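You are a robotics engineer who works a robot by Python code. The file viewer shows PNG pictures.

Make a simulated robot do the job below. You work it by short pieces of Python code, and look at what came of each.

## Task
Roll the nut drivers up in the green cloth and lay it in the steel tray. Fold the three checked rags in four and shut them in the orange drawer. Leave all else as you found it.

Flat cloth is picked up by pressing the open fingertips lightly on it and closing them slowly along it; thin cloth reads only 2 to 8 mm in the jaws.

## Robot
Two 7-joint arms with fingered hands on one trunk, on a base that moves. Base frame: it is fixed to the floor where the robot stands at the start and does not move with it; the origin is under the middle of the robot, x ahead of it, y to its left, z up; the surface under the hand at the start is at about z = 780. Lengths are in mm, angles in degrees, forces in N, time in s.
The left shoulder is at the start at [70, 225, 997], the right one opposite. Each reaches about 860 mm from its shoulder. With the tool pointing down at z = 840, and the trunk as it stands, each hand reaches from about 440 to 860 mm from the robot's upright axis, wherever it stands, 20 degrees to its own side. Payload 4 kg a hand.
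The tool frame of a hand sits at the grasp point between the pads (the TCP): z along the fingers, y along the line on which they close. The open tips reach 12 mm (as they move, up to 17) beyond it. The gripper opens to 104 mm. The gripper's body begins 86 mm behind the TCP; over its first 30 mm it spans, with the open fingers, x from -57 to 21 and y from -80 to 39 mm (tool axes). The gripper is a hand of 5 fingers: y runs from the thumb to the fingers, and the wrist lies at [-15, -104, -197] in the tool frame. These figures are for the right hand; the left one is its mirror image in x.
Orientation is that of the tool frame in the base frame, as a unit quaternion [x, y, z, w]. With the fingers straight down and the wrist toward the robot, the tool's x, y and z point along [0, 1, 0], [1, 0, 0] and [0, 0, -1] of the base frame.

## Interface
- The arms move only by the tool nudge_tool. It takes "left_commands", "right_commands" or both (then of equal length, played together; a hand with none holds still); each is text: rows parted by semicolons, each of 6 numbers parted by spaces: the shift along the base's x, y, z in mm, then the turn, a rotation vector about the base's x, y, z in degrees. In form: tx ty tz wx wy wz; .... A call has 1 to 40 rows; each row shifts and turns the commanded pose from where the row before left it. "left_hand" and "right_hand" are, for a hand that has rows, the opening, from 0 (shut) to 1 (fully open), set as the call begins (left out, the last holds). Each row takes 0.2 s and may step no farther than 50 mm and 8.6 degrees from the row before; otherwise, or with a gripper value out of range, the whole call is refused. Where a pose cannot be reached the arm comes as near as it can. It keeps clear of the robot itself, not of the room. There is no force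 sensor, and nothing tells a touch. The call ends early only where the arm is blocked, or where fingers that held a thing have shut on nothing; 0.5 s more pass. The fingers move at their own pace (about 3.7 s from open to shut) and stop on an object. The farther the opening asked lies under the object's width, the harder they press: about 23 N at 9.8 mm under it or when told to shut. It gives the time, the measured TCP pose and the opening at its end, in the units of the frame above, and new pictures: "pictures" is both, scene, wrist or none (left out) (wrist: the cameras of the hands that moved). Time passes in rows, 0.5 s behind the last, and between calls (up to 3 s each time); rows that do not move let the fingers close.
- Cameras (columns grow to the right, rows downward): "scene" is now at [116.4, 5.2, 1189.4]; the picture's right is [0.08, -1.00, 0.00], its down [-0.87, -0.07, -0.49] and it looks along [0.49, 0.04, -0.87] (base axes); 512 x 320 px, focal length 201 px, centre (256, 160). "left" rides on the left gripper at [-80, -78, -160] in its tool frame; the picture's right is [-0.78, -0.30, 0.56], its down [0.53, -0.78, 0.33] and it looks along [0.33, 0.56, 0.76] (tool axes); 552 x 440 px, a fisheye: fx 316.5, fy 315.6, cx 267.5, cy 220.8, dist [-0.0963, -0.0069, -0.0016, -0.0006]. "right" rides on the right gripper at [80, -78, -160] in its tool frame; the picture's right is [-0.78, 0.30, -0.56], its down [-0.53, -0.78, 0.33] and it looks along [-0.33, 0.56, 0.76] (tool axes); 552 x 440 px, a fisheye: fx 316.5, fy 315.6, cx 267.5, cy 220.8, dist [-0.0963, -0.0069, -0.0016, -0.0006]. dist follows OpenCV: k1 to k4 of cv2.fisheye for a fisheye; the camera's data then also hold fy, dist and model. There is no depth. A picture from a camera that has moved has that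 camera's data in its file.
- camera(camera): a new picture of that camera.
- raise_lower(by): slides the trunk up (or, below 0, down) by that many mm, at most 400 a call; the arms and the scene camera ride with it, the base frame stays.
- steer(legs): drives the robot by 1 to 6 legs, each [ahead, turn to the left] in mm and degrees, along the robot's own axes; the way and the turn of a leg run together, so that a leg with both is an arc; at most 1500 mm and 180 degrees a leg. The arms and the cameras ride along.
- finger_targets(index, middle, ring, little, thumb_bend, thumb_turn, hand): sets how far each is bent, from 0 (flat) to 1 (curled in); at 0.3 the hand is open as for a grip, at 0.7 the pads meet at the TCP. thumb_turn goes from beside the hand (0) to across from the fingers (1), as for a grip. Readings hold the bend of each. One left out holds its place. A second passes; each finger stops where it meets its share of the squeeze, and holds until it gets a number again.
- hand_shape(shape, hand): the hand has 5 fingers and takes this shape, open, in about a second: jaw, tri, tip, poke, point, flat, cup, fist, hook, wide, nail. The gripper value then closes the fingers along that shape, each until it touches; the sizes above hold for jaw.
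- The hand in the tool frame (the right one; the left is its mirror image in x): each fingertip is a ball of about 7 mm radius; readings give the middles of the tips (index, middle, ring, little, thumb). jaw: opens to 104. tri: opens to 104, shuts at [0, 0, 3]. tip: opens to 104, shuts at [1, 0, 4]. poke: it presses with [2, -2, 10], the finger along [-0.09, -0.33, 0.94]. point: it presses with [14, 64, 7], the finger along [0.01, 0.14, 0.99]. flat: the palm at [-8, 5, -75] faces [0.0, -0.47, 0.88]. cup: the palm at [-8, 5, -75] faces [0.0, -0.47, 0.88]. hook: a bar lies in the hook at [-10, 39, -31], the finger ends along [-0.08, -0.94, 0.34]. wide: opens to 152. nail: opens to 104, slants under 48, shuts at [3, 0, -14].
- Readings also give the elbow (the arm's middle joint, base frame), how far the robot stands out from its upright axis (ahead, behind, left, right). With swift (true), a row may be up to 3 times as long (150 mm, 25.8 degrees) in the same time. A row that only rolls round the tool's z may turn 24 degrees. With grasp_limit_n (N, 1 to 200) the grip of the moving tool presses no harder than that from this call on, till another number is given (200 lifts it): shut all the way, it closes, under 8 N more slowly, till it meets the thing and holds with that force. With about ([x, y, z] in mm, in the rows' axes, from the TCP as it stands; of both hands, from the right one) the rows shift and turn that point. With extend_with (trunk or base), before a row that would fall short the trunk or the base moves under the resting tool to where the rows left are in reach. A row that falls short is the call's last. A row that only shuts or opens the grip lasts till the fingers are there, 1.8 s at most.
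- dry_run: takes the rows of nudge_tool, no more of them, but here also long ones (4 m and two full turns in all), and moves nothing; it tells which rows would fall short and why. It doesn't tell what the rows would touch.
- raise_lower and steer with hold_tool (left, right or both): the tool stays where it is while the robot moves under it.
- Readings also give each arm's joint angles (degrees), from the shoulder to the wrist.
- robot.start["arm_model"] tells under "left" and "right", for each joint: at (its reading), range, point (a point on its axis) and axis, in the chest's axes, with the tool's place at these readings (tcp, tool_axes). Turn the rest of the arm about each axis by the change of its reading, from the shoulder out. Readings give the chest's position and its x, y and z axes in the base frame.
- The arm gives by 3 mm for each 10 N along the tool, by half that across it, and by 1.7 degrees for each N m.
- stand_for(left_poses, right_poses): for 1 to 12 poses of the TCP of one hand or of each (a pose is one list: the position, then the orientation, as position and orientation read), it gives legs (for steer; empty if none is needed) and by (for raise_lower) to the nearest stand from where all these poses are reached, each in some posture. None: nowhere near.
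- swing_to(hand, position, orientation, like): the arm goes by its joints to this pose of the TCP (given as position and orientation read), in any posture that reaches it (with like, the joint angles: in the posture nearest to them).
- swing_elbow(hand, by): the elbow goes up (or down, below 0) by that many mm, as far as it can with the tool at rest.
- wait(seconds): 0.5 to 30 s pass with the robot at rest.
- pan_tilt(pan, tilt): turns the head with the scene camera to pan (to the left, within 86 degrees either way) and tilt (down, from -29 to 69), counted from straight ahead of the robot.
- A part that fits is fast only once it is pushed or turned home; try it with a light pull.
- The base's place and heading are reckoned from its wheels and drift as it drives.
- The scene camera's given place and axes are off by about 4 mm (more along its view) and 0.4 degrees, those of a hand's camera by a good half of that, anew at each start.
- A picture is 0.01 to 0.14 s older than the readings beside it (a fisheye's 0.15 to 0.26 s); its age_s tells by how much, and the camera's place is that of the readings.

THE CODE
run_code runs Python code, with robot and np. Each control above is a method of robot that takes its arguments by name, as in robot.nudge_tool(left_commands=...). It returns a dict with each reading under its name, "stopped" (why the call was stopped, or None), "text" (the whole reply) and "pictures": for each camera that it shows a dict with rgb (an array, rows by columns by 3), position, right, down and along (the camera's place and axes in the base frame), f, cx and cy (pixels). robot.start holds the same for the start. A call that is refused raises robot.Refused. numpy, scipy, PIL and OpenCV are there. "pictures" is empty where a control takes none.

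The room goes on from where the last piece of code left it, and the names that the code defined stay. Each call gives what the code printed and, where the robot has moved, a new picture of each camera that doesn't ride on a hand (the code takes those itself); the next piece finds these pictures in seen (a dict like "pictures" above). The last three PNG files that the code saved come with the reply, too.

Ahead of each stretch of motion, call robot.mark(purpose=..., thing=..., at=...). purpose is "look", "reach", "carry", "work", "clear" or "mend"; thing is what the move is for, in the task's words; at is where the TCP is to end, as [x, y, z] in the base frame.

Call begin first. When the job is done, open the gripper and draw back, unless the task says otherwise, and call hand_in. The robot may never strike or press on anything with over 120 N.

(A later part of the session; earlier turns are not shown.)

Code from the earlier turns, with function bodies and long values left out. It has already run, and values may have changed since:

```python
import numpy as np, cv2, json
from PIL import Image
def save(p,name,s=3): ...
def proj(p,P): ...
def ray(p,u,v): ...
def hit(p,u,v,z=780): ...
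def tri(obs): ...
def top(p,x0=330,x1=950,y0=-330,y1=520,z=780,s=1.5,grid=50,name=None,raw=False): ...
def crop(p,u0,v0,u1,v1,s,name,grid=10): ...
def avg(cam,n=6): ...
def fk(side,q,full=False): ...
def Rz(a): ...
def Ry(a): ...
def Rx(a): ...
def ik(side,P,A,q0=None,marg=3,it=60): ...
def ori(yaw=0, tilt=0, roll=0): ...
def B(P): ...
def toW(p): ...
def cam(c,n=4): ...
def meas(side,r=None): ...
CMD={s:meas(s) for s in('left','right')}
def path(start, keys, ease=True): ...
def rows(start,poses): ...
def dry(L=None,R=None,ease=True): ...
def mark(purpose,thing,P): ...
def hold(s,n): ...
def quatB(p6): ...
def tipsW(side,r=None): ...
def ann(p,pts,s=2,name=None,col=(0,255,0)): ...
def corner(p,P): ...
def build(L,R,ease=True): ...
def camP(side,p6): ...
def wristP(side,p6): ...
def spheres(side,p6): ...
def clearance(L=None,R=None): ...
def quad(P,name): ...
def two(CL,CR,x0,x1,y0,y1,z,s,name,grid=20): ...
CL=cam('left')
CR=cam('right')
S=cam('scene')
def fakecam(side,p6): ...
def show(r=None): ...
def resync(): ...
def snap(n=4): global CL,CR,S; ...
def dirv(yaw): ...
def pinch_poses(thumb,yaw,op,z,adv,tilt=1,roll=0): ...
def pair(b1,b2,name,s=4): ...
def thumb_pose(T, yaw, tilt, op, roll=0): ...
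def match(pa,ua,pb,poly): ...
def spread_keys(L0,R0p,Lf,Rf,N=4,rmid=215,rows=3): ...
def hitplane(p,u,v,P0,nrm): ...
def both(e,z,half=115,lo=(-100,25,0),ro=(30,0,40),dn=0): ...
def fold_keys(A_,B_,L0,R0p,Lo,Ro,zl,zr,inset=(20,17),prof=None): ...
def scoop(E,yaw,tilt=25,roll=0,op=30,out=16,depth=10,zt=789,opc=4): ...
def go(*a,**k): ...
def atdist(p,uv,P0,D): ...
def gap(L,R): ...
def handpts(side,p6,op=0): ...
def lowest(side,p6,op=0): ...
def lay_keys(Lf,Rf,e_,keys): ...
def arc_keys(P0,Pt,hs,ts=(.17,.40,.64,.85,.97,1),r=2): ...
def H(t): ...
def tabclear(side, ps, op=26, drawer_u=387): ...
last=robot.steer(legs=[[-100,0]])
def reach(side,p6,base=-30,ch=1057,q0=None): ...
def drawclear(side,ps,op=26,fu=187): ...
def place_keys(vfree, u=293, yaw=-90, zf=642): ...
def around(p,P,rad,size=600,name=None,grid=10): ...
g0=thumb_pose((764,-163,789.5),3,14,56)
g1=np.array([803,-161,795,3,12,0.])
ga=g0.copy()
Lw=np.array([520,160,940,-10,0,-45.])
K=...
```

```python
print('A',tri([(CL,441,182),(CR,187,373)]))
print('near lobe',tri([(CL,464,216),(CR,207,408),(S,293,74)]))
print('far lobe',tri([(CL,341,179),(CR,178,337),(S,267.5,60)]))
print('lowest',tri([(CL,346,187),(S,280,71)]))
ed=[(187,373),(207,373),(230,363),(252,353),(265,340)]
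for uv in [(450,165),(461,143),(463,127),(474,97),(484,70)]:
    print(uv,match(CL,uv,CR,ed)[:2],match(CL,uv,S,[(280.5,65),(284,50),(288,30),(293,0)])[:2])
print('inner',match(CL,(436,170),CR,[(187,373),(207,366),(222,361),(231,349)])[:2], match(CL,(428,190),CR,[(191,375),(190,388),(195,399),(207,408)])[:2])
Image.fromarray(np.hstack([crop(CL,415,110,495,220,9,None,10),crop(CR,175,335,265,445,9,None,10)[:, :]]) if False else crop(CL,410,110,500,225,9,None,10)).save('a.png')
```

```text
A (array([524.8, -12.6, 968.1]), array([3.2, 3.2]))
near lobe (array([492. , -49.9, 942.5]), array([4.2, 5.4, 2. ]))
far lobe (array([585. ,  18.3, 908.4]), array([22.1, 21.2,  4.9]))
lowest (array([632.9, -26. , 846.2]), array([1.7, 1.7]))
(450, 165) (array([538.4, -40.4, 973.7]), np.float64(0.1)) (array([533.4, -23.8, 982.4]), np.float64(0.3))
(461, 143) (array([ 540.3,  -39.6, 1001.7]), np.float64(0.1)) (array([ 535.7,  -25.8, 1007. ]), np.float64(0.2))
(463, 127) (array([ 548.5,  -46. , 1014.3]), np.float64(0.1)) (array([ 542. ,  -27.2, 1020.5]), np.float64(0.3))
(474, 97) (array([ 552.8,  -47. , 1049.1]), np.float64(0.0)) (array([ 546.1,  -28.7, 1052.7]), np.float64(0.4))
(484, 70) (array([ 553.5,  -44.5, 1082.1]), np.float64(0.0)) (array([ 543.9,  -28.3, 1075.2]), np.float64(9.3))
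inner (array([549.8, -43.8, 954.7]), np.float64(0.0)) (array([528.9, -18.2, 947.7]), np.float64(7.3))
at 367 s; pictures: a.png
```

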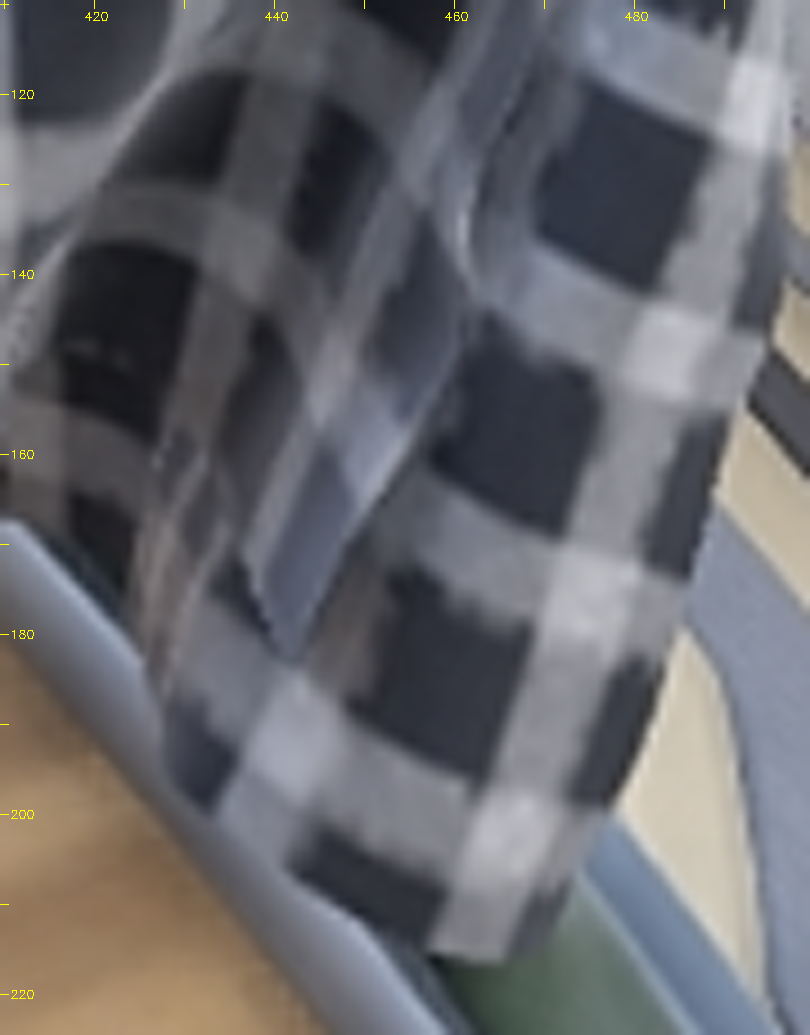

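```python
CL0,CR0,S0p=CL,CR,S
pre=np.array([503,20,990,36,0,-60.])
K=[(np.array([520,90,975,12,0,-55.]),4),(pre,5)]
print(clearance(K,None)); txt=robot.dry_run(**build(K,None)[1])['text']; print(txt[:200])
if txt.startswith('every'):
    mark('reach','black checked rag, corner',[537,-27,985])
    go(K,lh=24); snap(4)
    Image.fromarray(np.hstack([crop(CL,230,150,430,370,4.3,None,10),crop(CR,120,250,320,440,4.3*220/190,None,10)[:946,:860]][:1])).save('a.png')
    crop(CR,130,290,290,420,6,'b.png',10)
```

```text
[233, 217, 201, 186, 173, 162, 154, 150, 148]
every row is in reach
left fingertips at the last pose, as now bent (base frame): [[505.0, 156.0, 992.0], [498.0, 161.0, 978.0], [490.0, 170.0, 965.0], [477.0, 183.0, 958.0], [469.0, 119.0, 988.0]]
t 369.6 stopped None chest z 1057.7
  left [503.7, 19.8, 989.0, 36.0, -0.2, -60.1] err [0.7, -0.2, -1.0, 0.0, -0.2, -0.1] w 22.9 q [75, 36, -71, 132, 23, -88, 143] elb [312, 403, 992]
  right [590.8, -20.4, 1148.5, 0.1, -0.0, 15.0] err [0.8, -0.4, -1.5, 0.1, -0.0, -0.0] w 0.0 q [131, 19, -105, 72, 105, -68, 59] elb [288, -313, 1261]
at 370 s; pictures: scene, a.png, b.png
```

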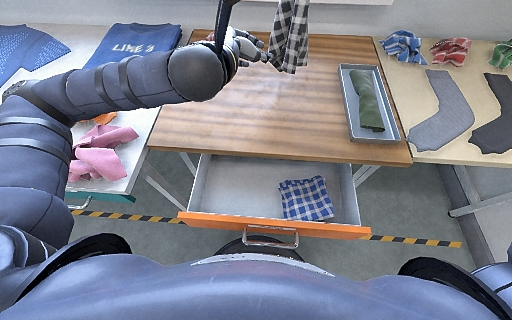

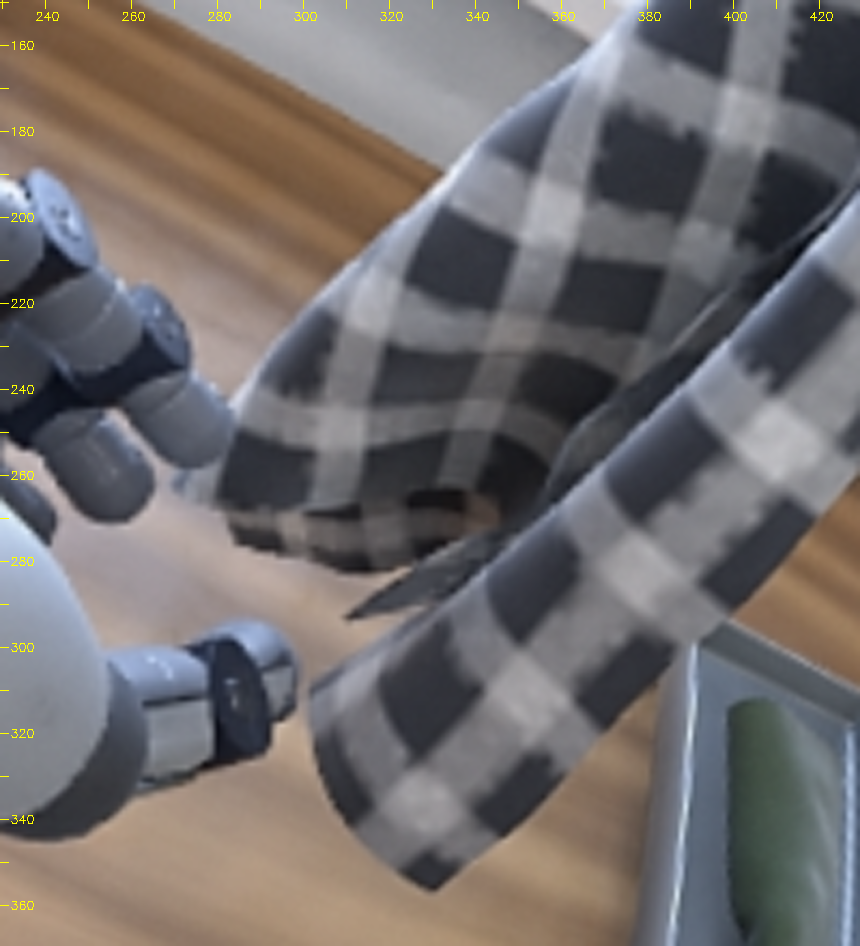

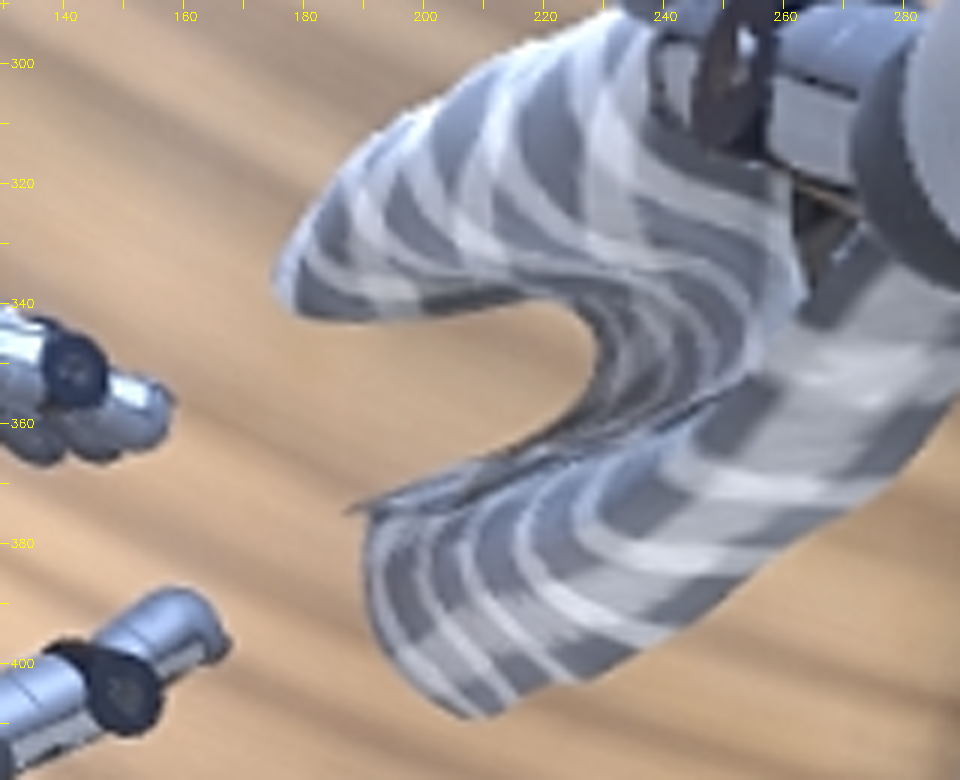

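```python
print('A',tri([(CL0,441,182),(CR,186,374.5),(CL,310,294)]), tri([(CL0,441,182),(CL,310,294)]))
print('C',tri([(CL0,464,216),(CR,207,408),(S,293,74),(CL,330,357)]))
for uv in [(330,280),(347,273),(362,250),(385,232)]:
    print('Aedge',uv,match(CL,uv,CL0,[(441,182),(450,165),(461,143),(463,127),(474,97),(484,70)])[:2])
lob=[(428,190),(434,199),(445,206),(464,216)]
for uv in [(302,312),(305,330),(315,346)]:
    print('lobe bottom',uv,match(CL,uv,CL0,lob)[:2],match(CL,uv,CR,[(191,375),(190,388),(195,399),(207,408)])[:2])
for uv in [(345,343),(365,322),(385,302)]:
    print('Cedge',uv,match(CL,uv,CR,[(207,408),(228,401),(260,383),(300,345)])[:2],match(CL,uv,S,[(293,74),(296,52),(300,36),(305,18)])[:2])
print('X',tri([(CL,329,336),(CL0,465,202),(S,288.5,66)]),tri([(CL,352,313),(CL0,475,177),(S,291,51.5)]))
```

```text
A (array([523.5, -13.5, 968. ]), array([4.7, 3.9, 1.8])) (array([528.8, -17.8, 963.4]), array([1.5, 1.5]))
C (array([492.1, -51.1, 943.5]), array([4.9, 4.8, 3.2, 3.9]))
Aedge (330, 280) (array([533. , -23.1, 980.4]), np.float64(0.1))
Aedge (347, 273) (array([536.3, -30.3, 991.7]), np.float64(0.1))
Aedge (362, 250) (array([ 539.4,  -26.8, 1014.6]), np.float64(0.1))
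Aedge (385, 232) (array([ 545.9,  -33.2, 1032.5]), np.float64(0.0))
lobe bottom (302, 312) (array([522.9, -22.4, 943.3]), np.float64(0.0)) (array([520.8, -21.1, 946.1]), np.float64(0.1))
lobe bottom (305, 330) (array([504.5, -26.3, 949. ]), np.float64(0.0)) (array([504.2, -26. , 949.6]), np.float64(0.1))
lobe bottom (315, 346) (array([496.7, -39.2, 945.8]), np.float64(0.1)) (array([493.5, -36.5, 951.2]), np.float64(0.1))
Cedge (345, 343) (array([489.9, -46.8, 976.4]), np.float64(0.1)) (array([489.4, -46.2, 977.3]), np.float64(0.1))
Cedge (365, 322) (array([ 491.7,  -41.7, 1004.6]), np.float64(0.1)) (array([497.5, -46.7, 997.5]), np.float64(0.0))
Cedge (385, 302) (array([ 495.6,  -40.9, 1024.5]), np.float64(0.0)) (array([ 505.3,  -49.1, 1014.6]), np.float64(0.1))
X (array([501.3, -38.7, 958.8]), array([3.4, 1.3, 3.5])) (array([508.2, -38.9, 987.4]), array([2.5, 1.1, 2.2]))
at 370 s; pictures: none, as the robot has not moved
```

```python
Ru=CMD['right'].copy(); Ru[2]+=45
pre=np.array([596,58,906,22,0,-84.])
K=[(np.array([520,85,950,25,0,-70.]),4),(pre,5)]
print(reach('left',pre,q0=last['left_joint angles']),reach('right',Ru),lowest('left',pre,40)); txt=robot.dry_run(**build(K,[(Ru,9)])[1])['text']; print(txt[:200])
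if txt.startswith('every'):
    mark('reach','black checked rag, lowest corner',[630,-20,906])
    go(K,[(Ru,9)],lh=40); snap(4)
    crop(CL,220,140,440,360,4.3,'a.png',10)
    crop(S,230,0,330,90,10,'b.png',10)
```

```text
(np.float64(0.0), [49.0, 45.0, -64.0, 107.0, -9.0, -25.0, 158.0], [232.0, 445.0, 903.0]) (np.float64(0.1), [132.0, 15.0, -102.0, 62.0, 108.0, -74.0, 53.0], [281.0, -293.0, 1272.0]) 854.3
every row is in reach
left fingertips at the last pose, as now bent (base frame): [[583.0, 208.0, 911.0], [582.0, 209.0, 894.0], [578.0, 214.0, 877.0], [573.0, 226.0, 864.0], [550.0, 186.0, 905.0]]
ri
t 371.8 stopped None chest z 1056.6
  left [596.1, 57.5, 904.7, 21.9, 0.1, -83.8] err [0.1, -0.5, -1.3, -0.1, 0.1, 0.2] w 37.0 q [44, 43, -57, 107, -3, -25, 147] elb [225, 438, 882]
  right [590.4, -20.0, 1194.2, 0.1, -0.0, 15.0] err [0.4, -0.0, -0.8, 0.1, -0.0, -0.0] w 0.0 q [132, 16, -102, 63, 107, -74, 54] elb [285, -295, 1270]
at 372 s; pictures: scene, a.png, b.png
```

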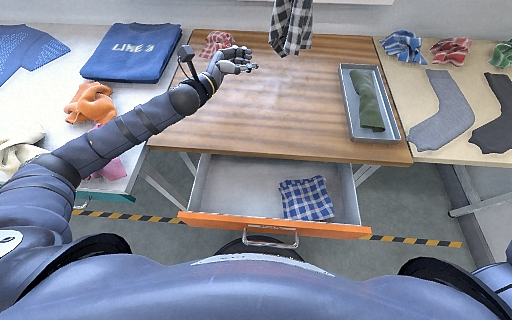

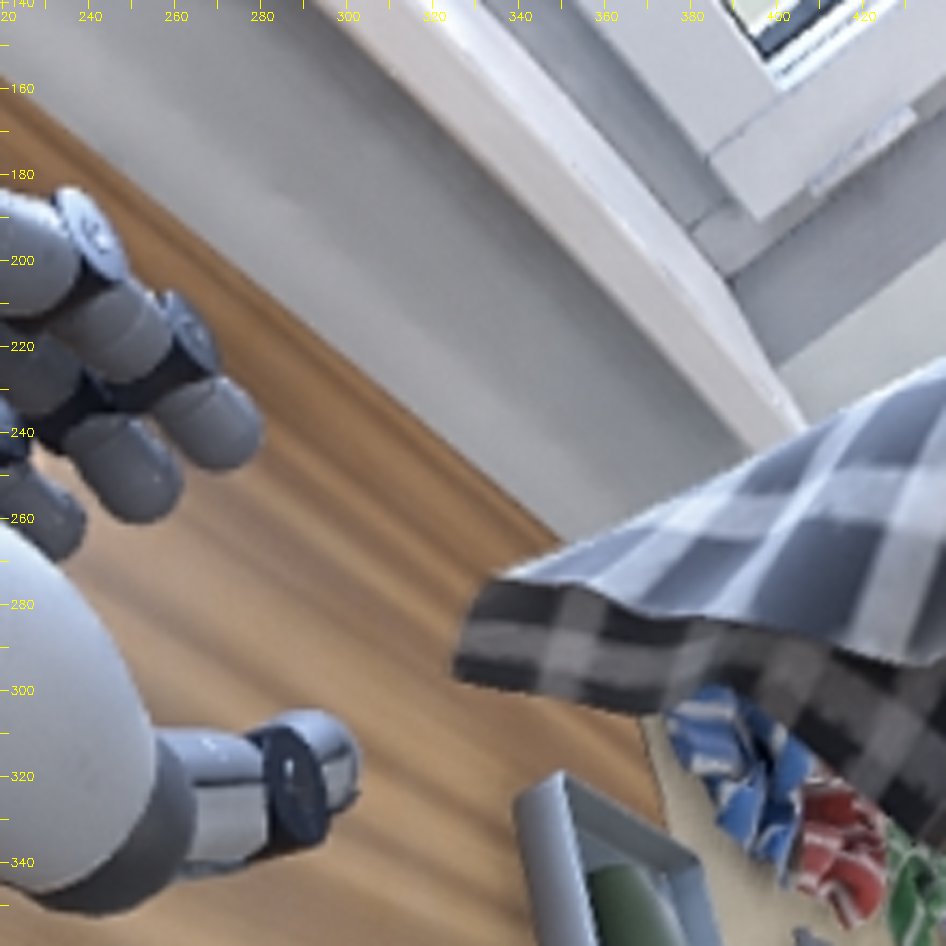

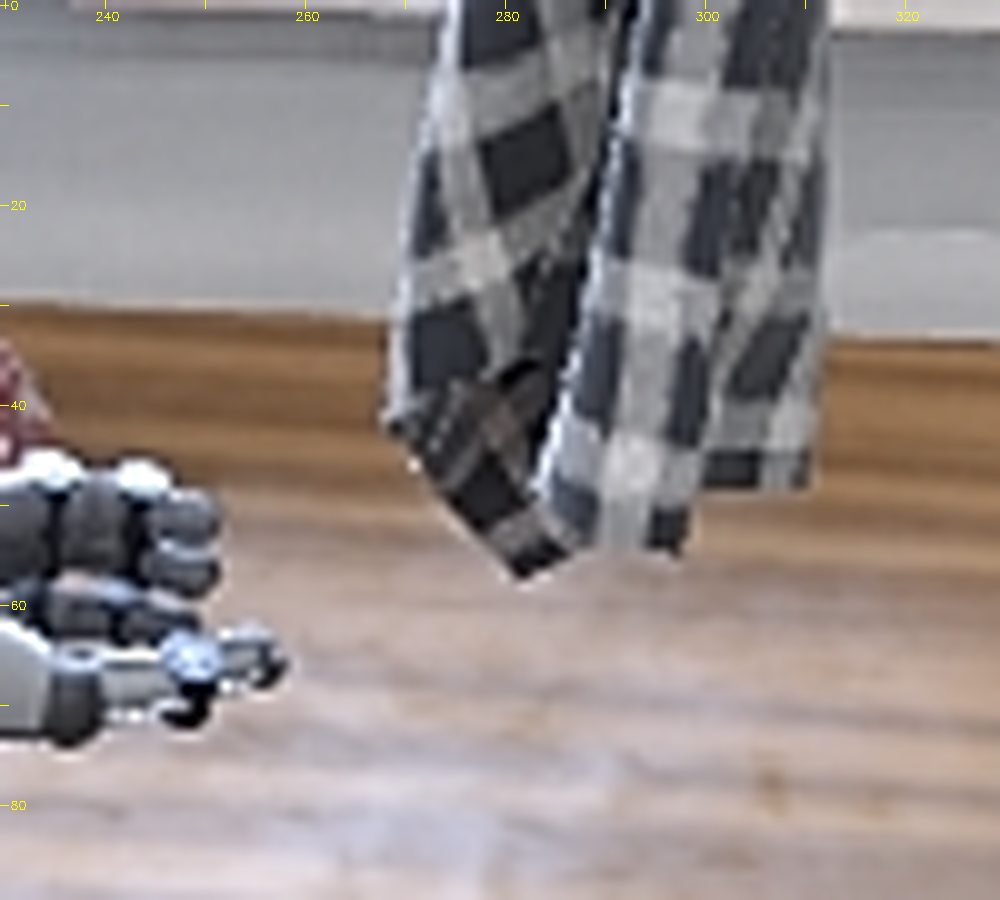

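```python
snap(4)
print('D',tri([(CL,324.5,298),(S,281.5,57.5)]))
print('left edge',match(CL,(333,275),S,[(281.5,57.5),(268,42)])[:2],match(CL,(328,286),S,[(281.5,57.5),(268,42)])[:2])
print('apex',match(CL,(345,274),S,[(268,42),(276,38),(283,35)])[:2])
print('right edge',match(CL,(345,302),S,[(281.5,57.5),(290,53),(300,48)])[:2],match(CL,(368,306),S,[(281.5,57.5),(290,53),(300,48)])[:2])
crop(CL,300,240,400,330,9,'a.png',10)
```

```text
D (array([630.6, -24.8, 890. ]), array([0.5, 0.5]))
left edge (array([627.2,  -1.5, 915.6]), np.float64(0.0)) (array([629.1, -11.5, 903.8]), np.float64(0.3))
apex (array([608.9,  15.4, 938.2]), np.float64(5.6))
right edge (array([626.2, -39.1, 901.9]), np.float64(0.0)) (array([619.4, -53.6, 916.1]), np.float64(0.1))
at 372 s; pictures: a.png
```

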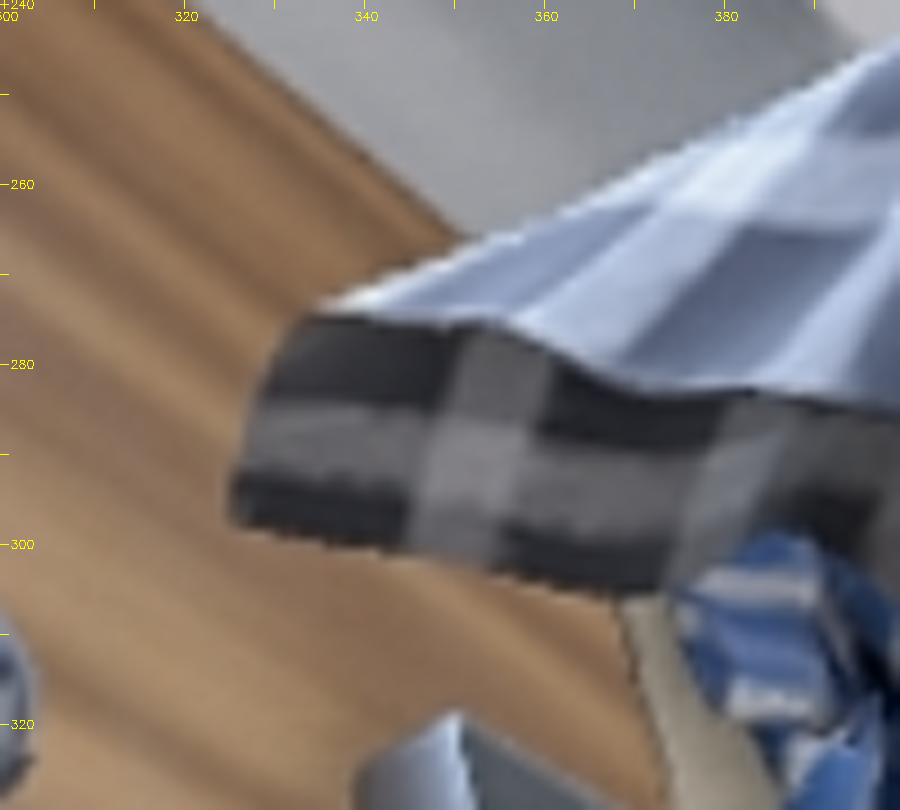

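```python
g=np.array([627,-22,911,3,0,-90.]); p=np.array([624,25,908,5,0,-89.])
txt=robot.dry_run(**build([(p,3),(g,4)],None)[1])['text']; print(txt[:100],lowest('left',g,40))
go([(p,3),(g,4)])
snap(2); a=crop(CL,200,180,400,360,4,None,20)
go([(g,7),(g,1)],lh=0,grasp_limit_n=12)
snap(4); b=crop(CL,200,180,400,360,4,None,20)
Image.fromarray(np.hstack([a,b])).save('a.png'); crop(S,230,0,330,90,8,'b.png',10)
```

```text
every row is in reach
left fingertips at the last pose, as now bent (base frame): [[641.0, 134.0, 91 848.0
t 374.4 stopped None chest z 1056.6
  left [627.7, -21.8, 909.8, 3.1, -0.0, -90.0] err [0.7, 0.2, -1.2, 0.1, -0.0, -0.0] w 37.0 q [58, 32, -71, 84, 8, 3, 146] elb [290, 386, 912]
  right [590.5, -20.4, 1194.3, 0.1, -0.0, 15.0] err [0.5, -0.4, -0.7, 0.1, -0.0, -0.0] w 0.0 q [132, 16, -102, 63, 107, -74, 54] elb [285, -295, 1270]
t 377.2 stopped None chest z 1056.6
  left [627.9, -21.8, 909.9, 3.1, -0.0, -90.0] err [0.9, 0.2, -1.1, 0.1, -0.0, 0.0] w 0.0 q [59, 32, -71, 84, 8, 3, 146] elb [291, 386, 912]
  right [590.5, -20.5, 1194.4, 0.1, -0.1, 15.1] err [0.5, -0.5, -0.6, 0.1, -0.1, 0.1] w 0.0 q [132, 16, -102, 63, 107, -74, 54] elb [285, -295, 1270]
at 377 s; pictures: scene, a.png, b.png
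```

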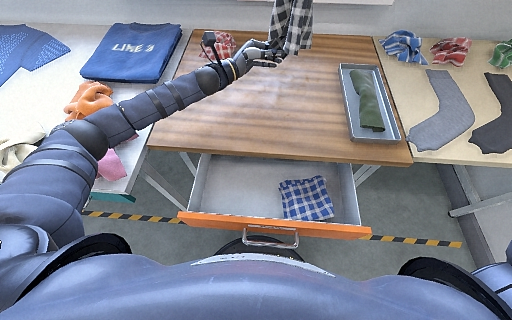

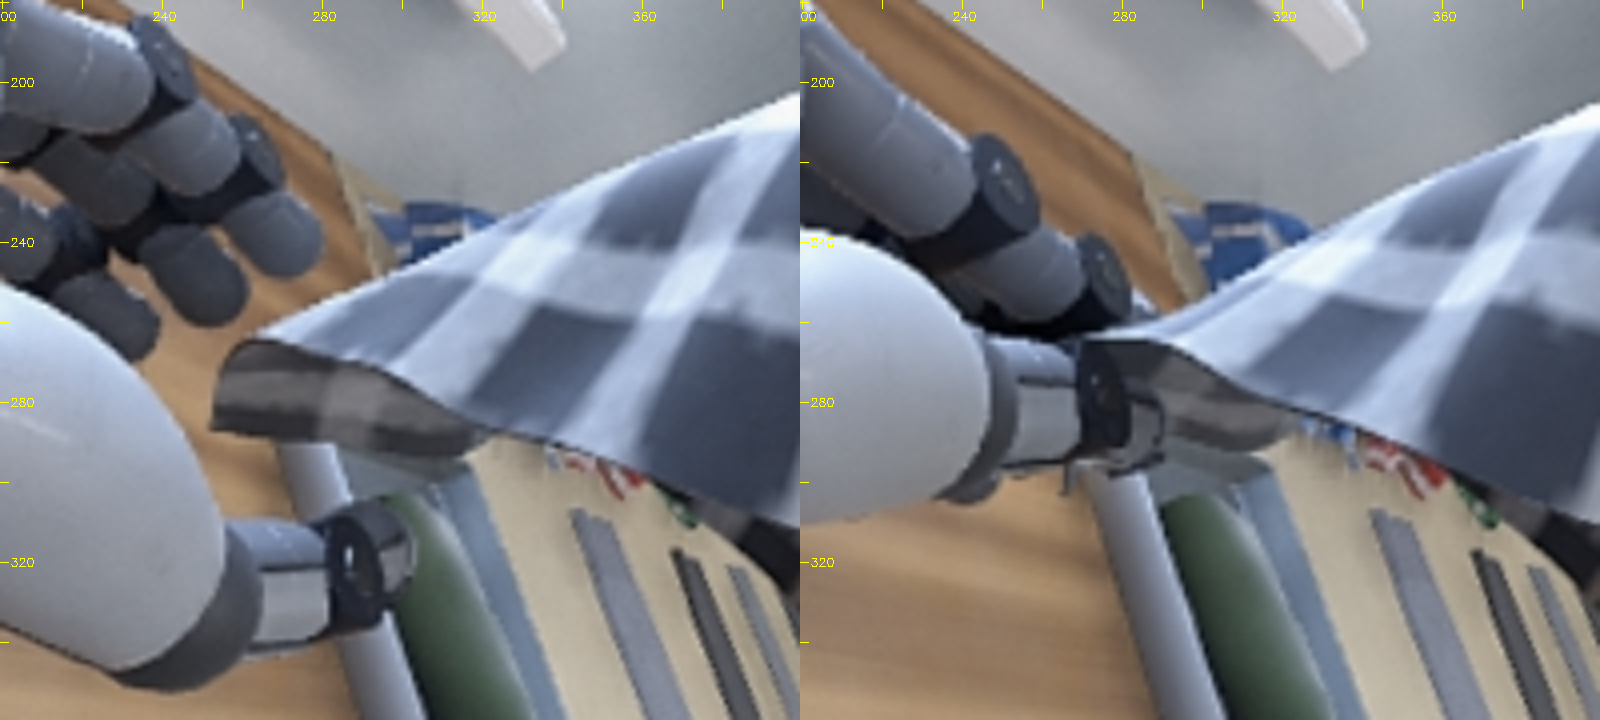

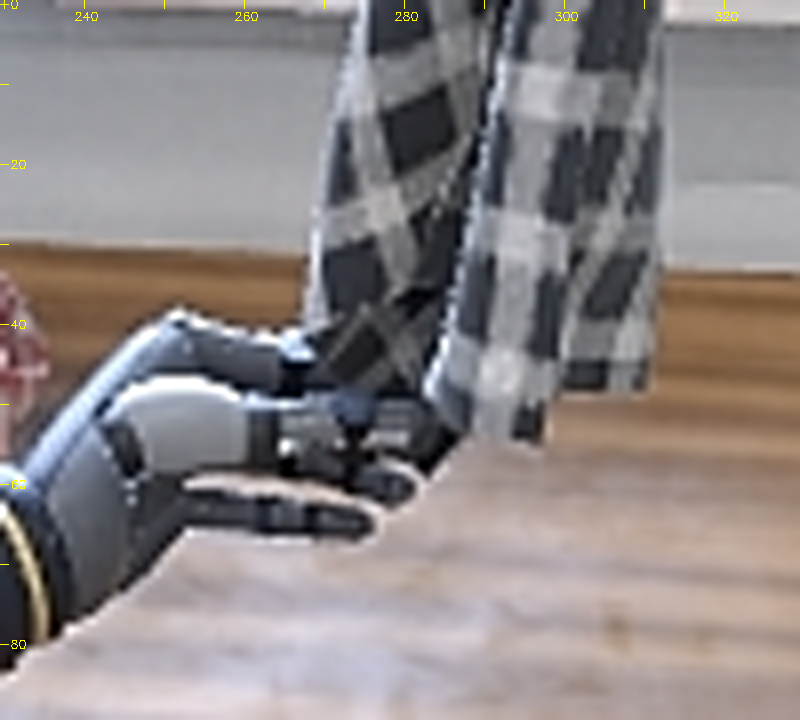

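```python
KL=[(np.array([622,55,965,0,0,-70.]),4),(np.array([612,90,1085,-5,0,-35.]),6)]
KR=[(np.array([592,-105,1155,0,0,25.]),4),(np.array([595,-150,1040,5,0,40.]),6)]
print(clearance(KL,KR)); txt=robot.dry_run(**build(KL,KR)[1])['text']; print(txt[:150])
mark('work','black checked rag: hang it from its corner',[600,30,1175])
go(KL,KR,quiet=True)
KL=[(np.array([610,80,1105,-6,0,-28.]),3),(np.array([595,30,1178,-8,0,0.]),6)]
KR=[(np.array([597,-160,1025,6,0,44.]),3),(np.array([610,-165,960,12,0,72.]),6)]
print(clearance(KL,KR)); txt=robot.dry_run(**build(KL,KR)[1])['text']; print(txt[:150])
go(KL,KR,rh=40)
```

```text
[237, 245, 246, 243, 233, 222, 216, 219, 227, 235]
left hand would fall short: row 8, 9, 10 (row 8: joint 3, 7 at its end (1 is at the shoulder); short by 26.0 mm and 7.0 degrees; another posture of th
!! short: ['left hand out of reach, approached as far as the arm can: row 8 (row 8: joint 3, 7 at its end (1 is at the shoulder); short by 26.0 mm and 7.0 degrees)']
[220, 224, 233, 241, 247, 252, 257, 262, 267, 272, 276, 280]
left hand would fall short: row 1, 2, 3, 4, 5, 6, 7, 8, 9, 10, 12 (row 1: joint 3, 7 at its end (1 is at the shoulder); short by 13.0 mm and 4.0 degre
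t 380.7 stopped None chest z 1057.3
  left [617.8, 76.4, 1031.4, -3.9, 0.7, -50.0] err [22.8, 46.4, -146.6, 4.1, 0.7, -50.0] w 0.0 q [135, 29, -147, 88, 15, 19, 172] elb [261, 375, 1252]
  right [595.3, -145.8, 1059.8, 3.8, 0.2, 37.8] err [-14.7, 19.2, 99.8, -8.2, 0.2, -34.2] w 20.0 q [115, 50, -100, 89, 110, -48, 48] elb [251, -464, 1151]
!! short: ['left hand out of reach, approached as far as the arm can: row 1 (row 1: joint 3, 7 at its end (1 is at the shoulder); short by 13.0 mm and 4.0 degrees)']
at 381 s; pictures: scene
```

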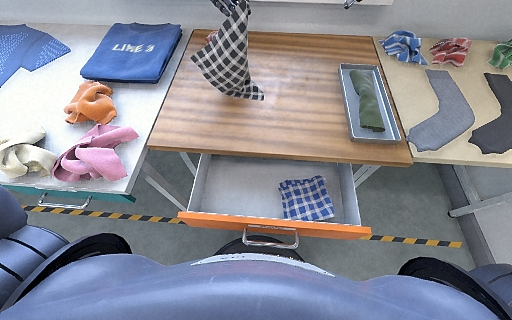

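```python
snap(4)
Image.fromarray(np.hstack([crop(CL,150,200,450,440,3,None,20),crop(CR,0,120,300,360,3,None,20)])).save('a.png')
crop(CR,0,0,552,440,2,'c.png',20)
crop(S,200,0,330,110,8,'b.png',10)
```

```text
at 384 s; pictures: a.png, c.png, b.png
```

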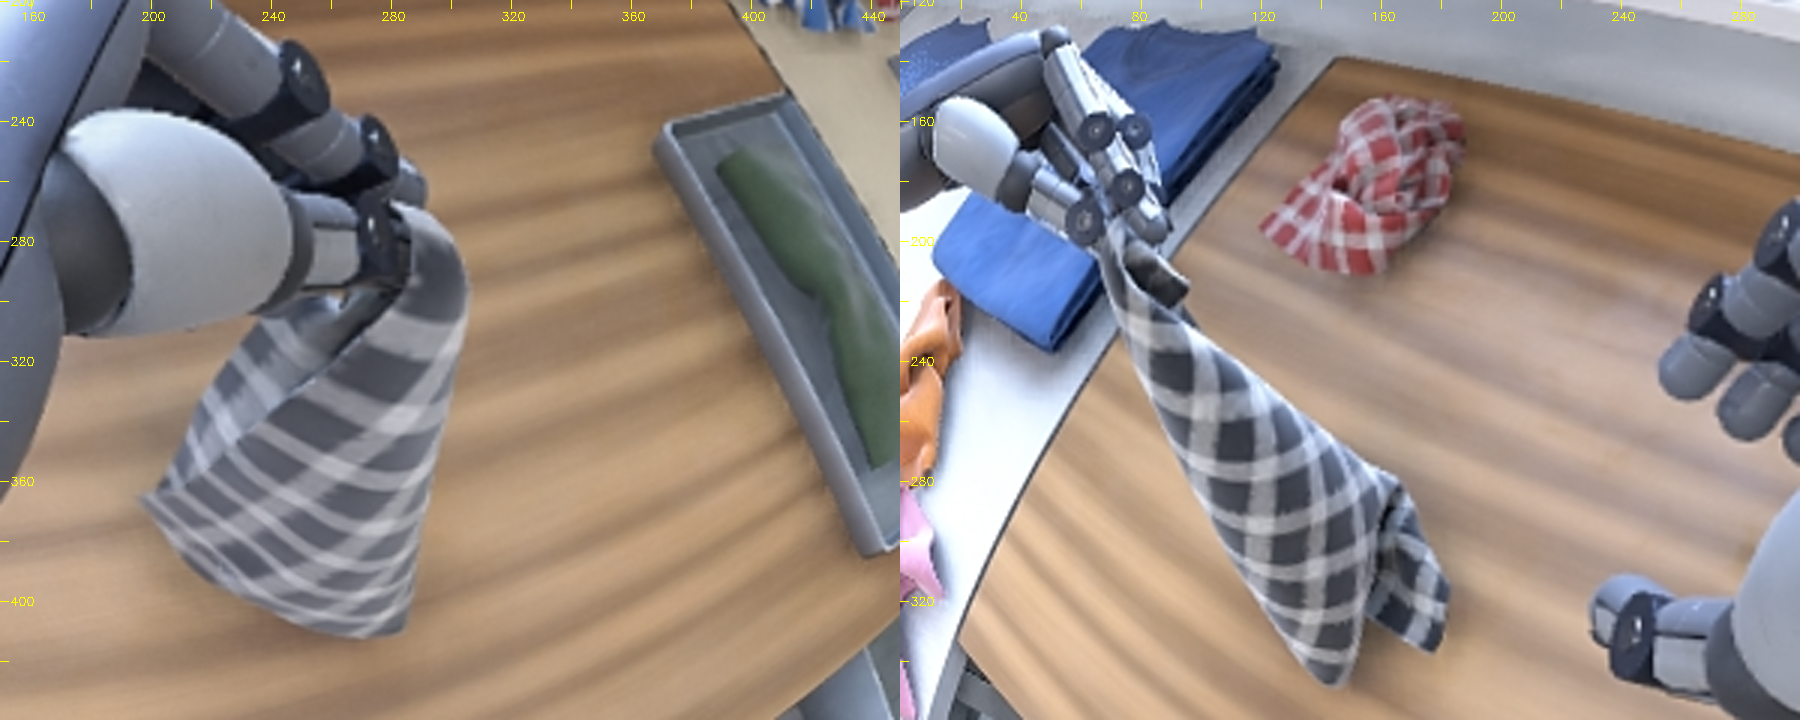

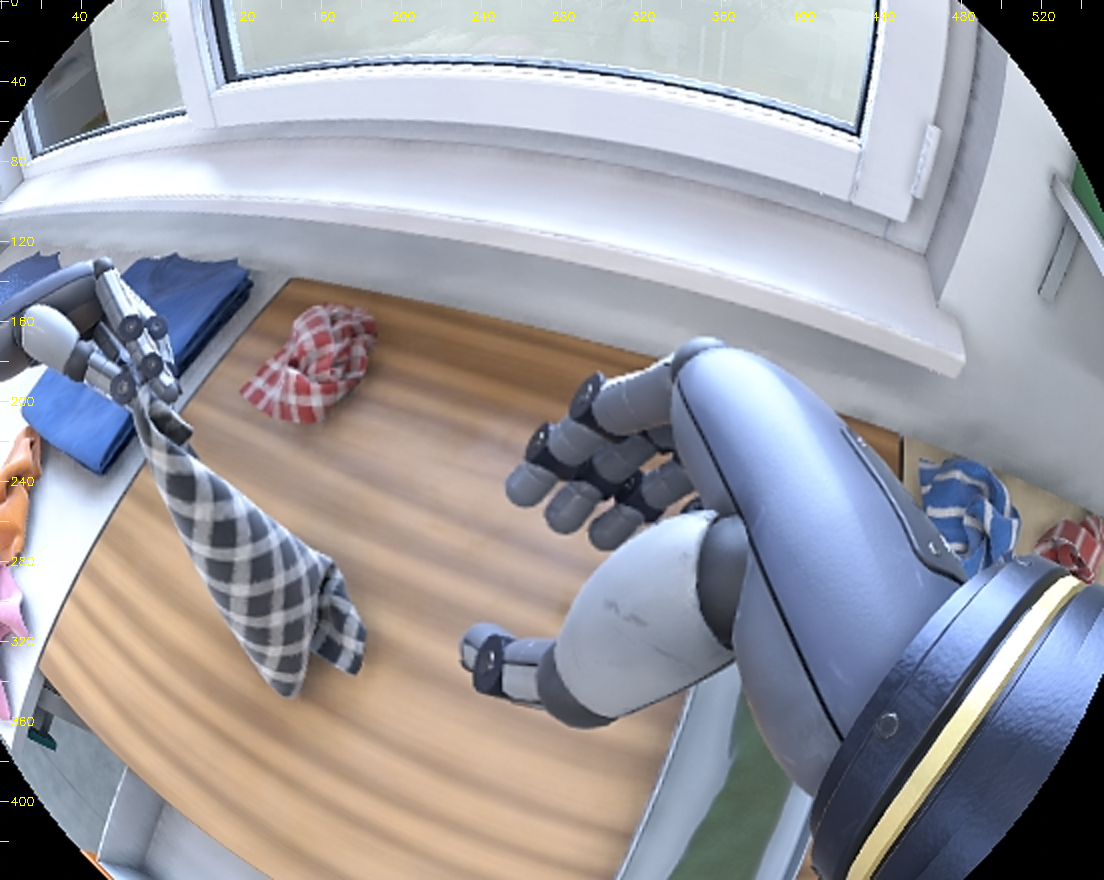

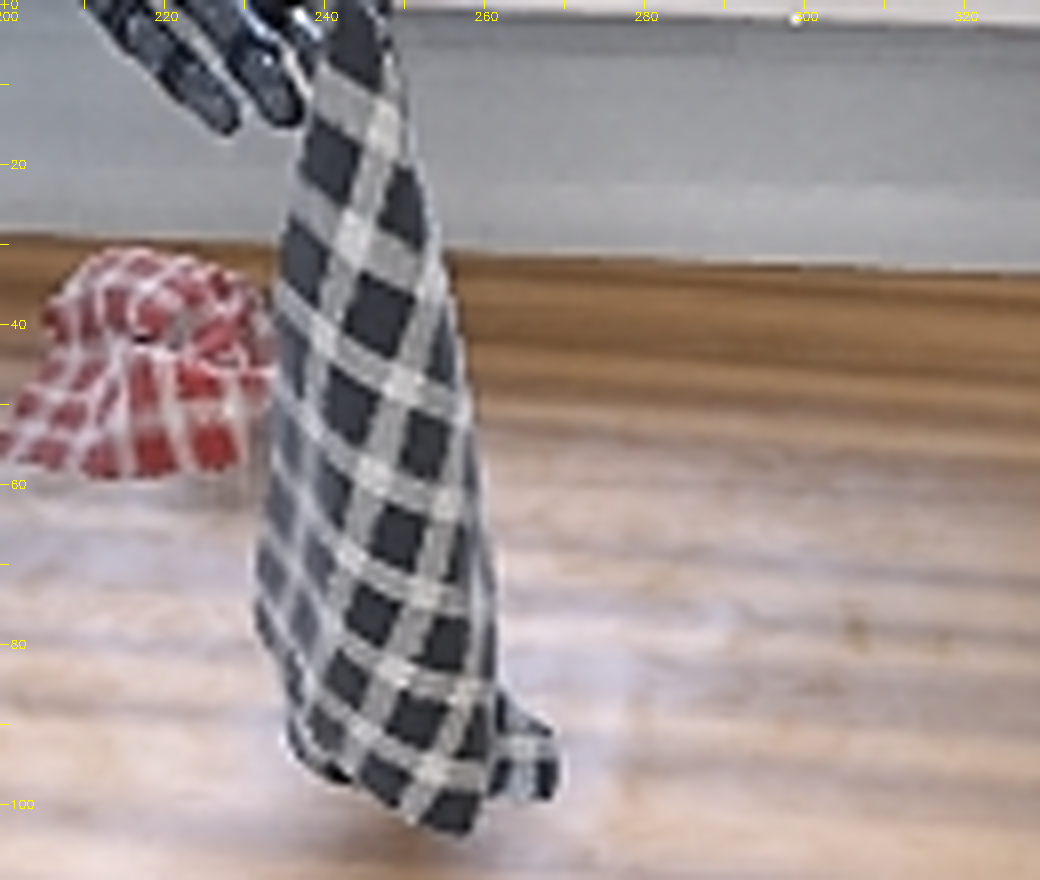

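```python
def safe(L=None,R=None,**k):
    txt=robot.dry_run(**build(L,R,k.get('ease',True))[1])['text']
    if not txt.startswith('every'): print('NOT RUN:',txt[:400]); raise SystemExit
    return go(L,R,**k)
T=np.array([595,30,1178,-8,0,0.])
e,q,el=reach('left',T,q0=[104,33,-75,85,78,-81,57]); print(e,q,el)
q0=np.array(last['left_joint angles']); 
for t in np.linspace(0,1,6):
    qq=q0*(1-t)+np.array(q)*t; r=fk('left',qq,True); print(round(t,1),(r[0]+[-30,0,1057]).round())
```

```text
0.2 [118.0, 11.0, -76.0, 58.0, 80.0, -92.0, 40.0] [326.0, 268.0, 1217.0]
0.0 [ 616.   75. 1031.]
0.2 [ 685.   29. 1135.]
0.4 [ 722.   23. 1210.]
0.6 [ 723.   36. 1230.]
0.8 [ 681.   39. 1206.]
1.0 [ 597.   31. 1178.]
at 384 s; pictures: none, as the robot has not moved
```

```python
mark('mend','black checked rag: hang it from its corner',T[:3])
last=robot.swing_to(hand='left',position=B(T[:3]).tolist(),orientation=quatB(T),like=q)
resync(); show()
safe(R=[(np.array([610,-165,960,12,0,72.]),6)],rh=40)
```

```text
Traceback (most recent call last):
  File "code173", line 2, in <module>
    last=robot.swing_to(hand='left',position=B(T[:3]).tolist(),orientation=quatB(T),like=q)
Refused: it found no way there; nothing moved
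at 384 s; pictures: scene
```

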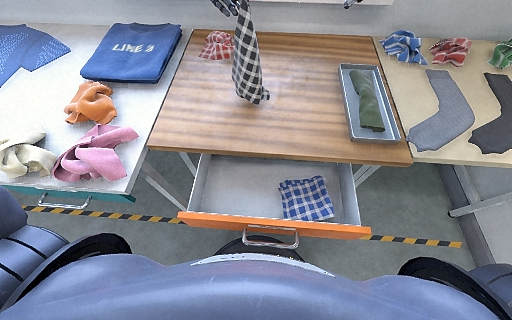

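```python
snap(4)
Image.fromarray(np.hstack([crop(CL,170,200,470,440,3,None,20),crop(CR,0,130,300,370,3,None,20)])).save('a.png')
crop(S,200,0,330,110,8,'b.png',10)
```

```text
at 384 s; pictures: a.png, b.png
```

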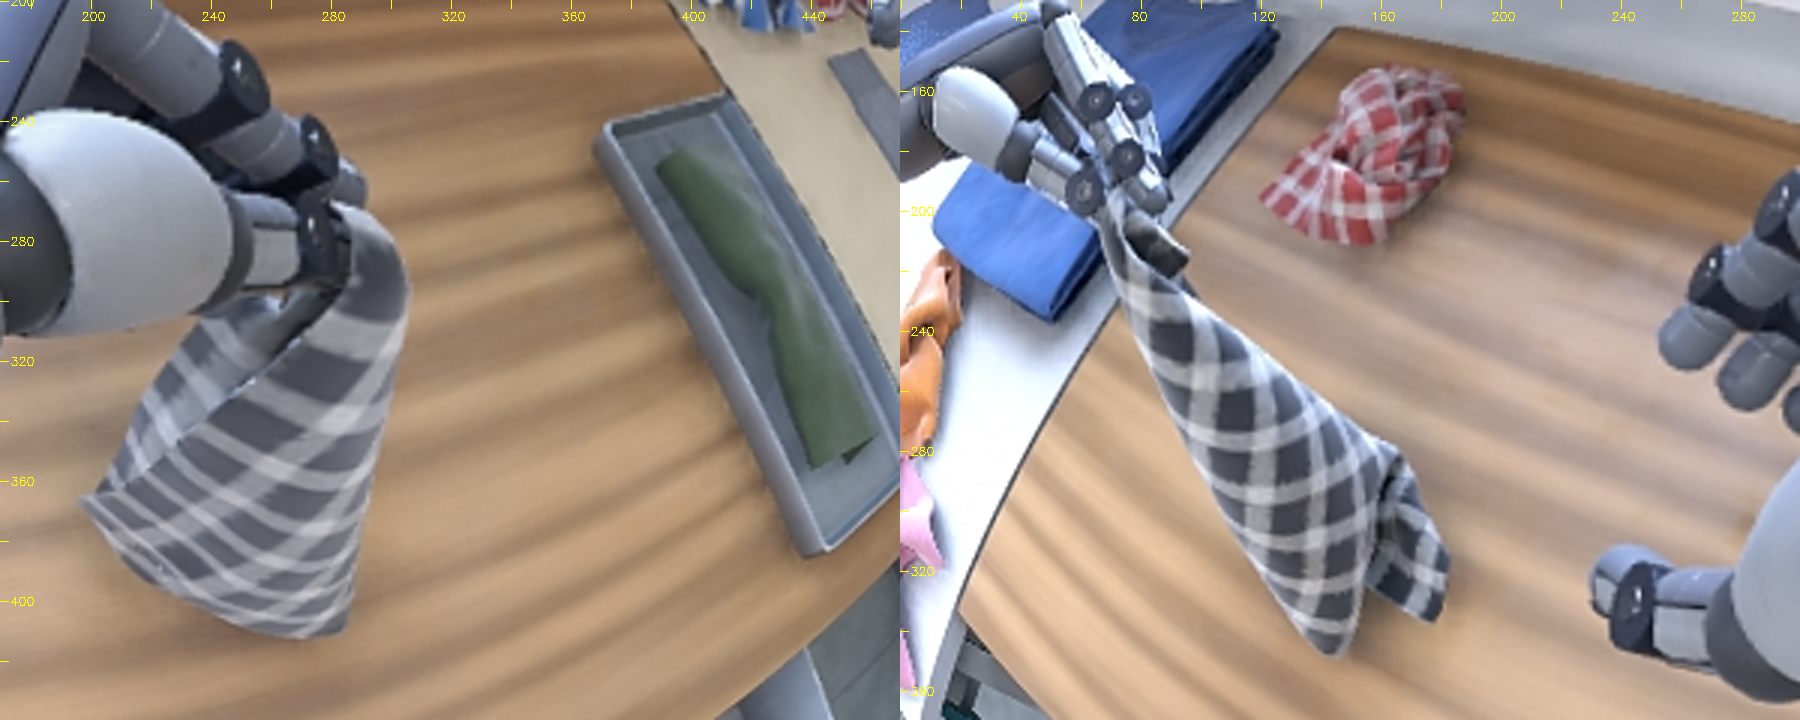

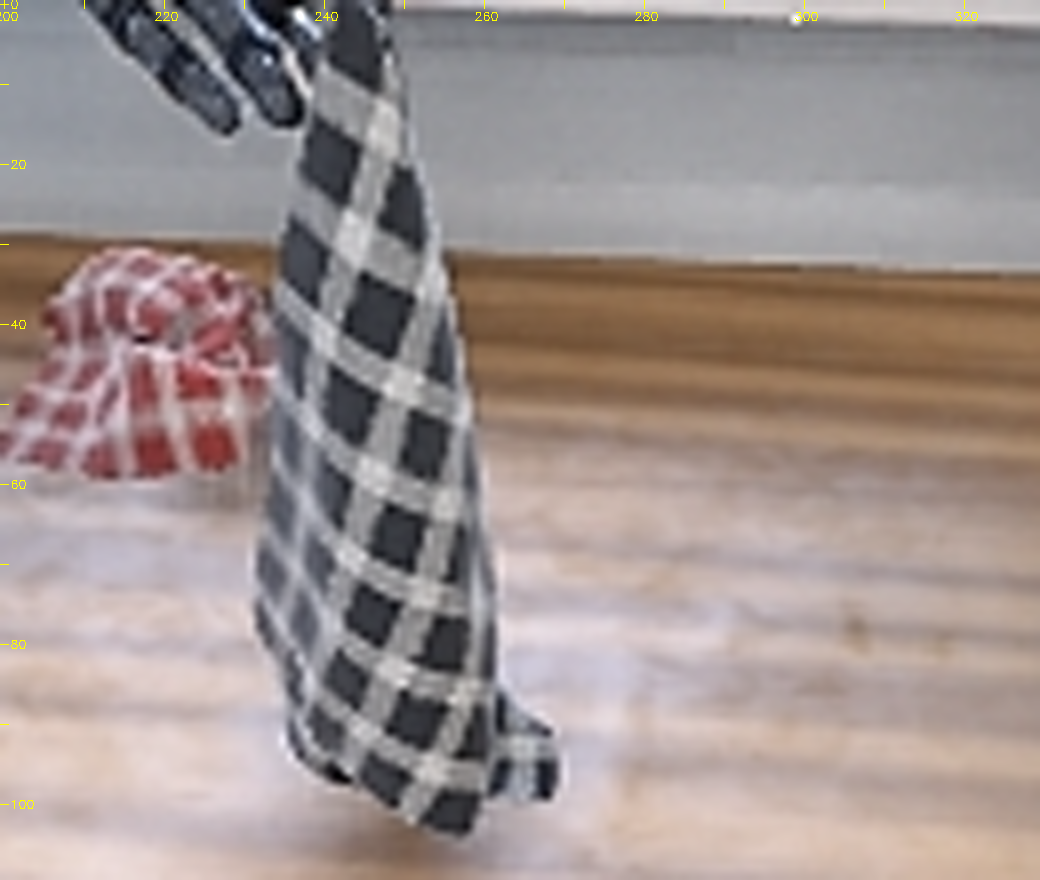

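```python
cur=meas('left')
for seed in ([104,33,-75,85,78,-81,57],[60,40,-60,100,20,-50,130],[120,35,-120,90,60,-10,120],[110,40,-110,90,120,-20,60]):
    print(reach('left',cur,q0=seed))
for T in ([600,76,1100,-4,0,-50],[600,76,1100,-25,0,-50],[560,60,1100,-25,0,-40],[560,60,1100,-20,-20,-40],[600,60,1170,-30,-15,-40],[600,60,1170,-45,0,-20],[560,30,1170,0,-20,-30]):
    txt=robot.dry_run(**build([(np.array(T,float),8)],None)[1])['text']; print(T,txt[:160].replace('\n',' '))
```

```text
(np.float64(0.2), [83.0, 41.0, -64.0, 87.0, 90.0, -52.0, 56.0], [299.0, 429.0, 1035.0])
(np.float64(0.0), [92.0, 43.0, -78.0, 87.0, 97.0, -45.0, 55.0], [292.0, 438.0, 1071.0])
(np.float64(8.8), [132.0, 31.0, -144.0, 87.0, 15.0, 18.0, 169.0], [264.0, 386.0, 1239.0])
(np.float64(0.1), [111.0, 43.0, -107.0, 87.0, 118.0, -30.0, 48.0], [279.0, 436.0, 1145.0])
[600, 76, 1100, -4, 0, -50] left hand would fall short: row 3, 5, 8 (row 3: joint 3, 7 at its end (1 is at the shoulder); short by 12.0 mm and 1.0 degrees; another posture of the arm reach
[600, 76, 1100, -25, 0, -50] every row is in reach left fingertips at the last pose, as now bent (base frame): [[569.0, 210.0, 1101.0], [567.0, 223.0, 1090.0], [567.0, 237.0, 1079.0], [571.
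[560, 60, 1100, -25, 0, -40] every row is in reach left fingertips at the last pose, as now bent (base frame): [[534.0, 185.0, 1100.0], [532.0, 200.0, 1090.0], [532.0, 215.0, 1083.0], [537.
[560, 60, 1100, -20, -20, -40] left hand would fall short: row 1, 2, 3, 4, 5, 6, 7 (row 1: joint 3, 7 at its end (1 is at the shoulder); short by 6.0 mm and 2.0 degrees; another posture of th
[600, 60, 1170, -30, -15, -40] left hand would fall short: row 2, 3, 4, 6 (row 2: joint 3, 7 at its end (1 is at the shoulder); short by 19.0 mm and 4.0 degrees; another posture of the arm re
[600, 60, 1170, -45, 0, -20] every row is in reach left fingertips at the last pose, as now bent (base frame): [[570.0, 193.0, 1167.0], [574.0, 210.0, 1163.0], [580.0, 226.0, 1161.0], [591.
[560, 30, 1170, 0, -20, -30] left hand would fall short: row 1, 2, 3, 4, 5, 6, 7, 8 (row 1: joint 3, 7 at its end (1 is at the shoulder); short by 12.0 mm and 3.0 degrees; another posture o
at 384 s; pictures: scene
```

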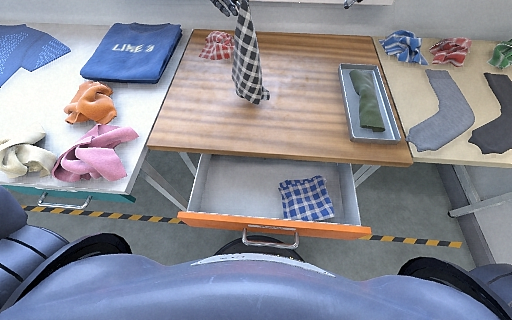

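```python
safe(R=[(np.array([600,-185,955,12,0,72.]),6)],rh=40,quiet=True)
done=False
for T in ([595,30,1178,-8,0,0],[595,50,1170,-15,0,-15],[570,60,1170,-20,0,-25],[600,76,1120,-10,0,-35],[615,76,1060,-4,0,-50]):
    T=np.array(T,float); e,q,el=reach('left',T,q0=[104,38,-90,85,90,-60,57])
    try:
        last=robot.swing_to(hand='left',position=B(T[:3]).tolist(),orientation=quatB(T),like=q); done=True; print('ok',T); break
    except robot.Refused as ex: print(T,q,ex)
resync(); show()
```

```text
[ 595.   30. 1178.   -8.    0.    0.] [125.0, 12.0, -90.0, 58.0, 92.0, -85.0, 40.0] it found no way there; nothing moved
[ 595.   50. 1170.  -15.    0.  -15.] [119.0, 22.0, -84.0, 64.0, 100.0, -78.0, 36.0] it found no way there; nothing moved
[ 570.   60. 1170.  -20.    0.  -25.] [116.0, 29.0, -80.0, 70.0, 107.0, -75.0, 35.0] it found no way there; nothing moved
[ 600.   76. 1120.  -10.    0.  -35.] [109.0, 36.0, -81.0, 77.0, 103.0, -64.0, 47.0] it found no way there; nothing moved
[ 615.   76. 1060.   -4.    0.  -50.] [97.0, 43.0, -80.0, 86.0, 101.0, -46.0, 55.0] it found no way there; nothing moved
t 385.7 stopped None chest z 1057.0
  left [617.6, 76.6, 1031.5, -3.9, 0.7, -50.0] err [0.0, 0.0, 0.0, 0.0, 0.0, 0.0] w 0.0 q [135, 29, -147, 88, 15, 19, 172] elb [261, 375, 1252]
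  right [600.5, -185.0, 956.3, 12.1, -0.0, 72.3] err [0.0, 0.0, 0.0, 0.0, 0.0, 0.0] w 40.0 q [73, 55, -73, 76, 149, -46, 4] elb [241, -484, 1002]
at 386 s; pictures: scene
```

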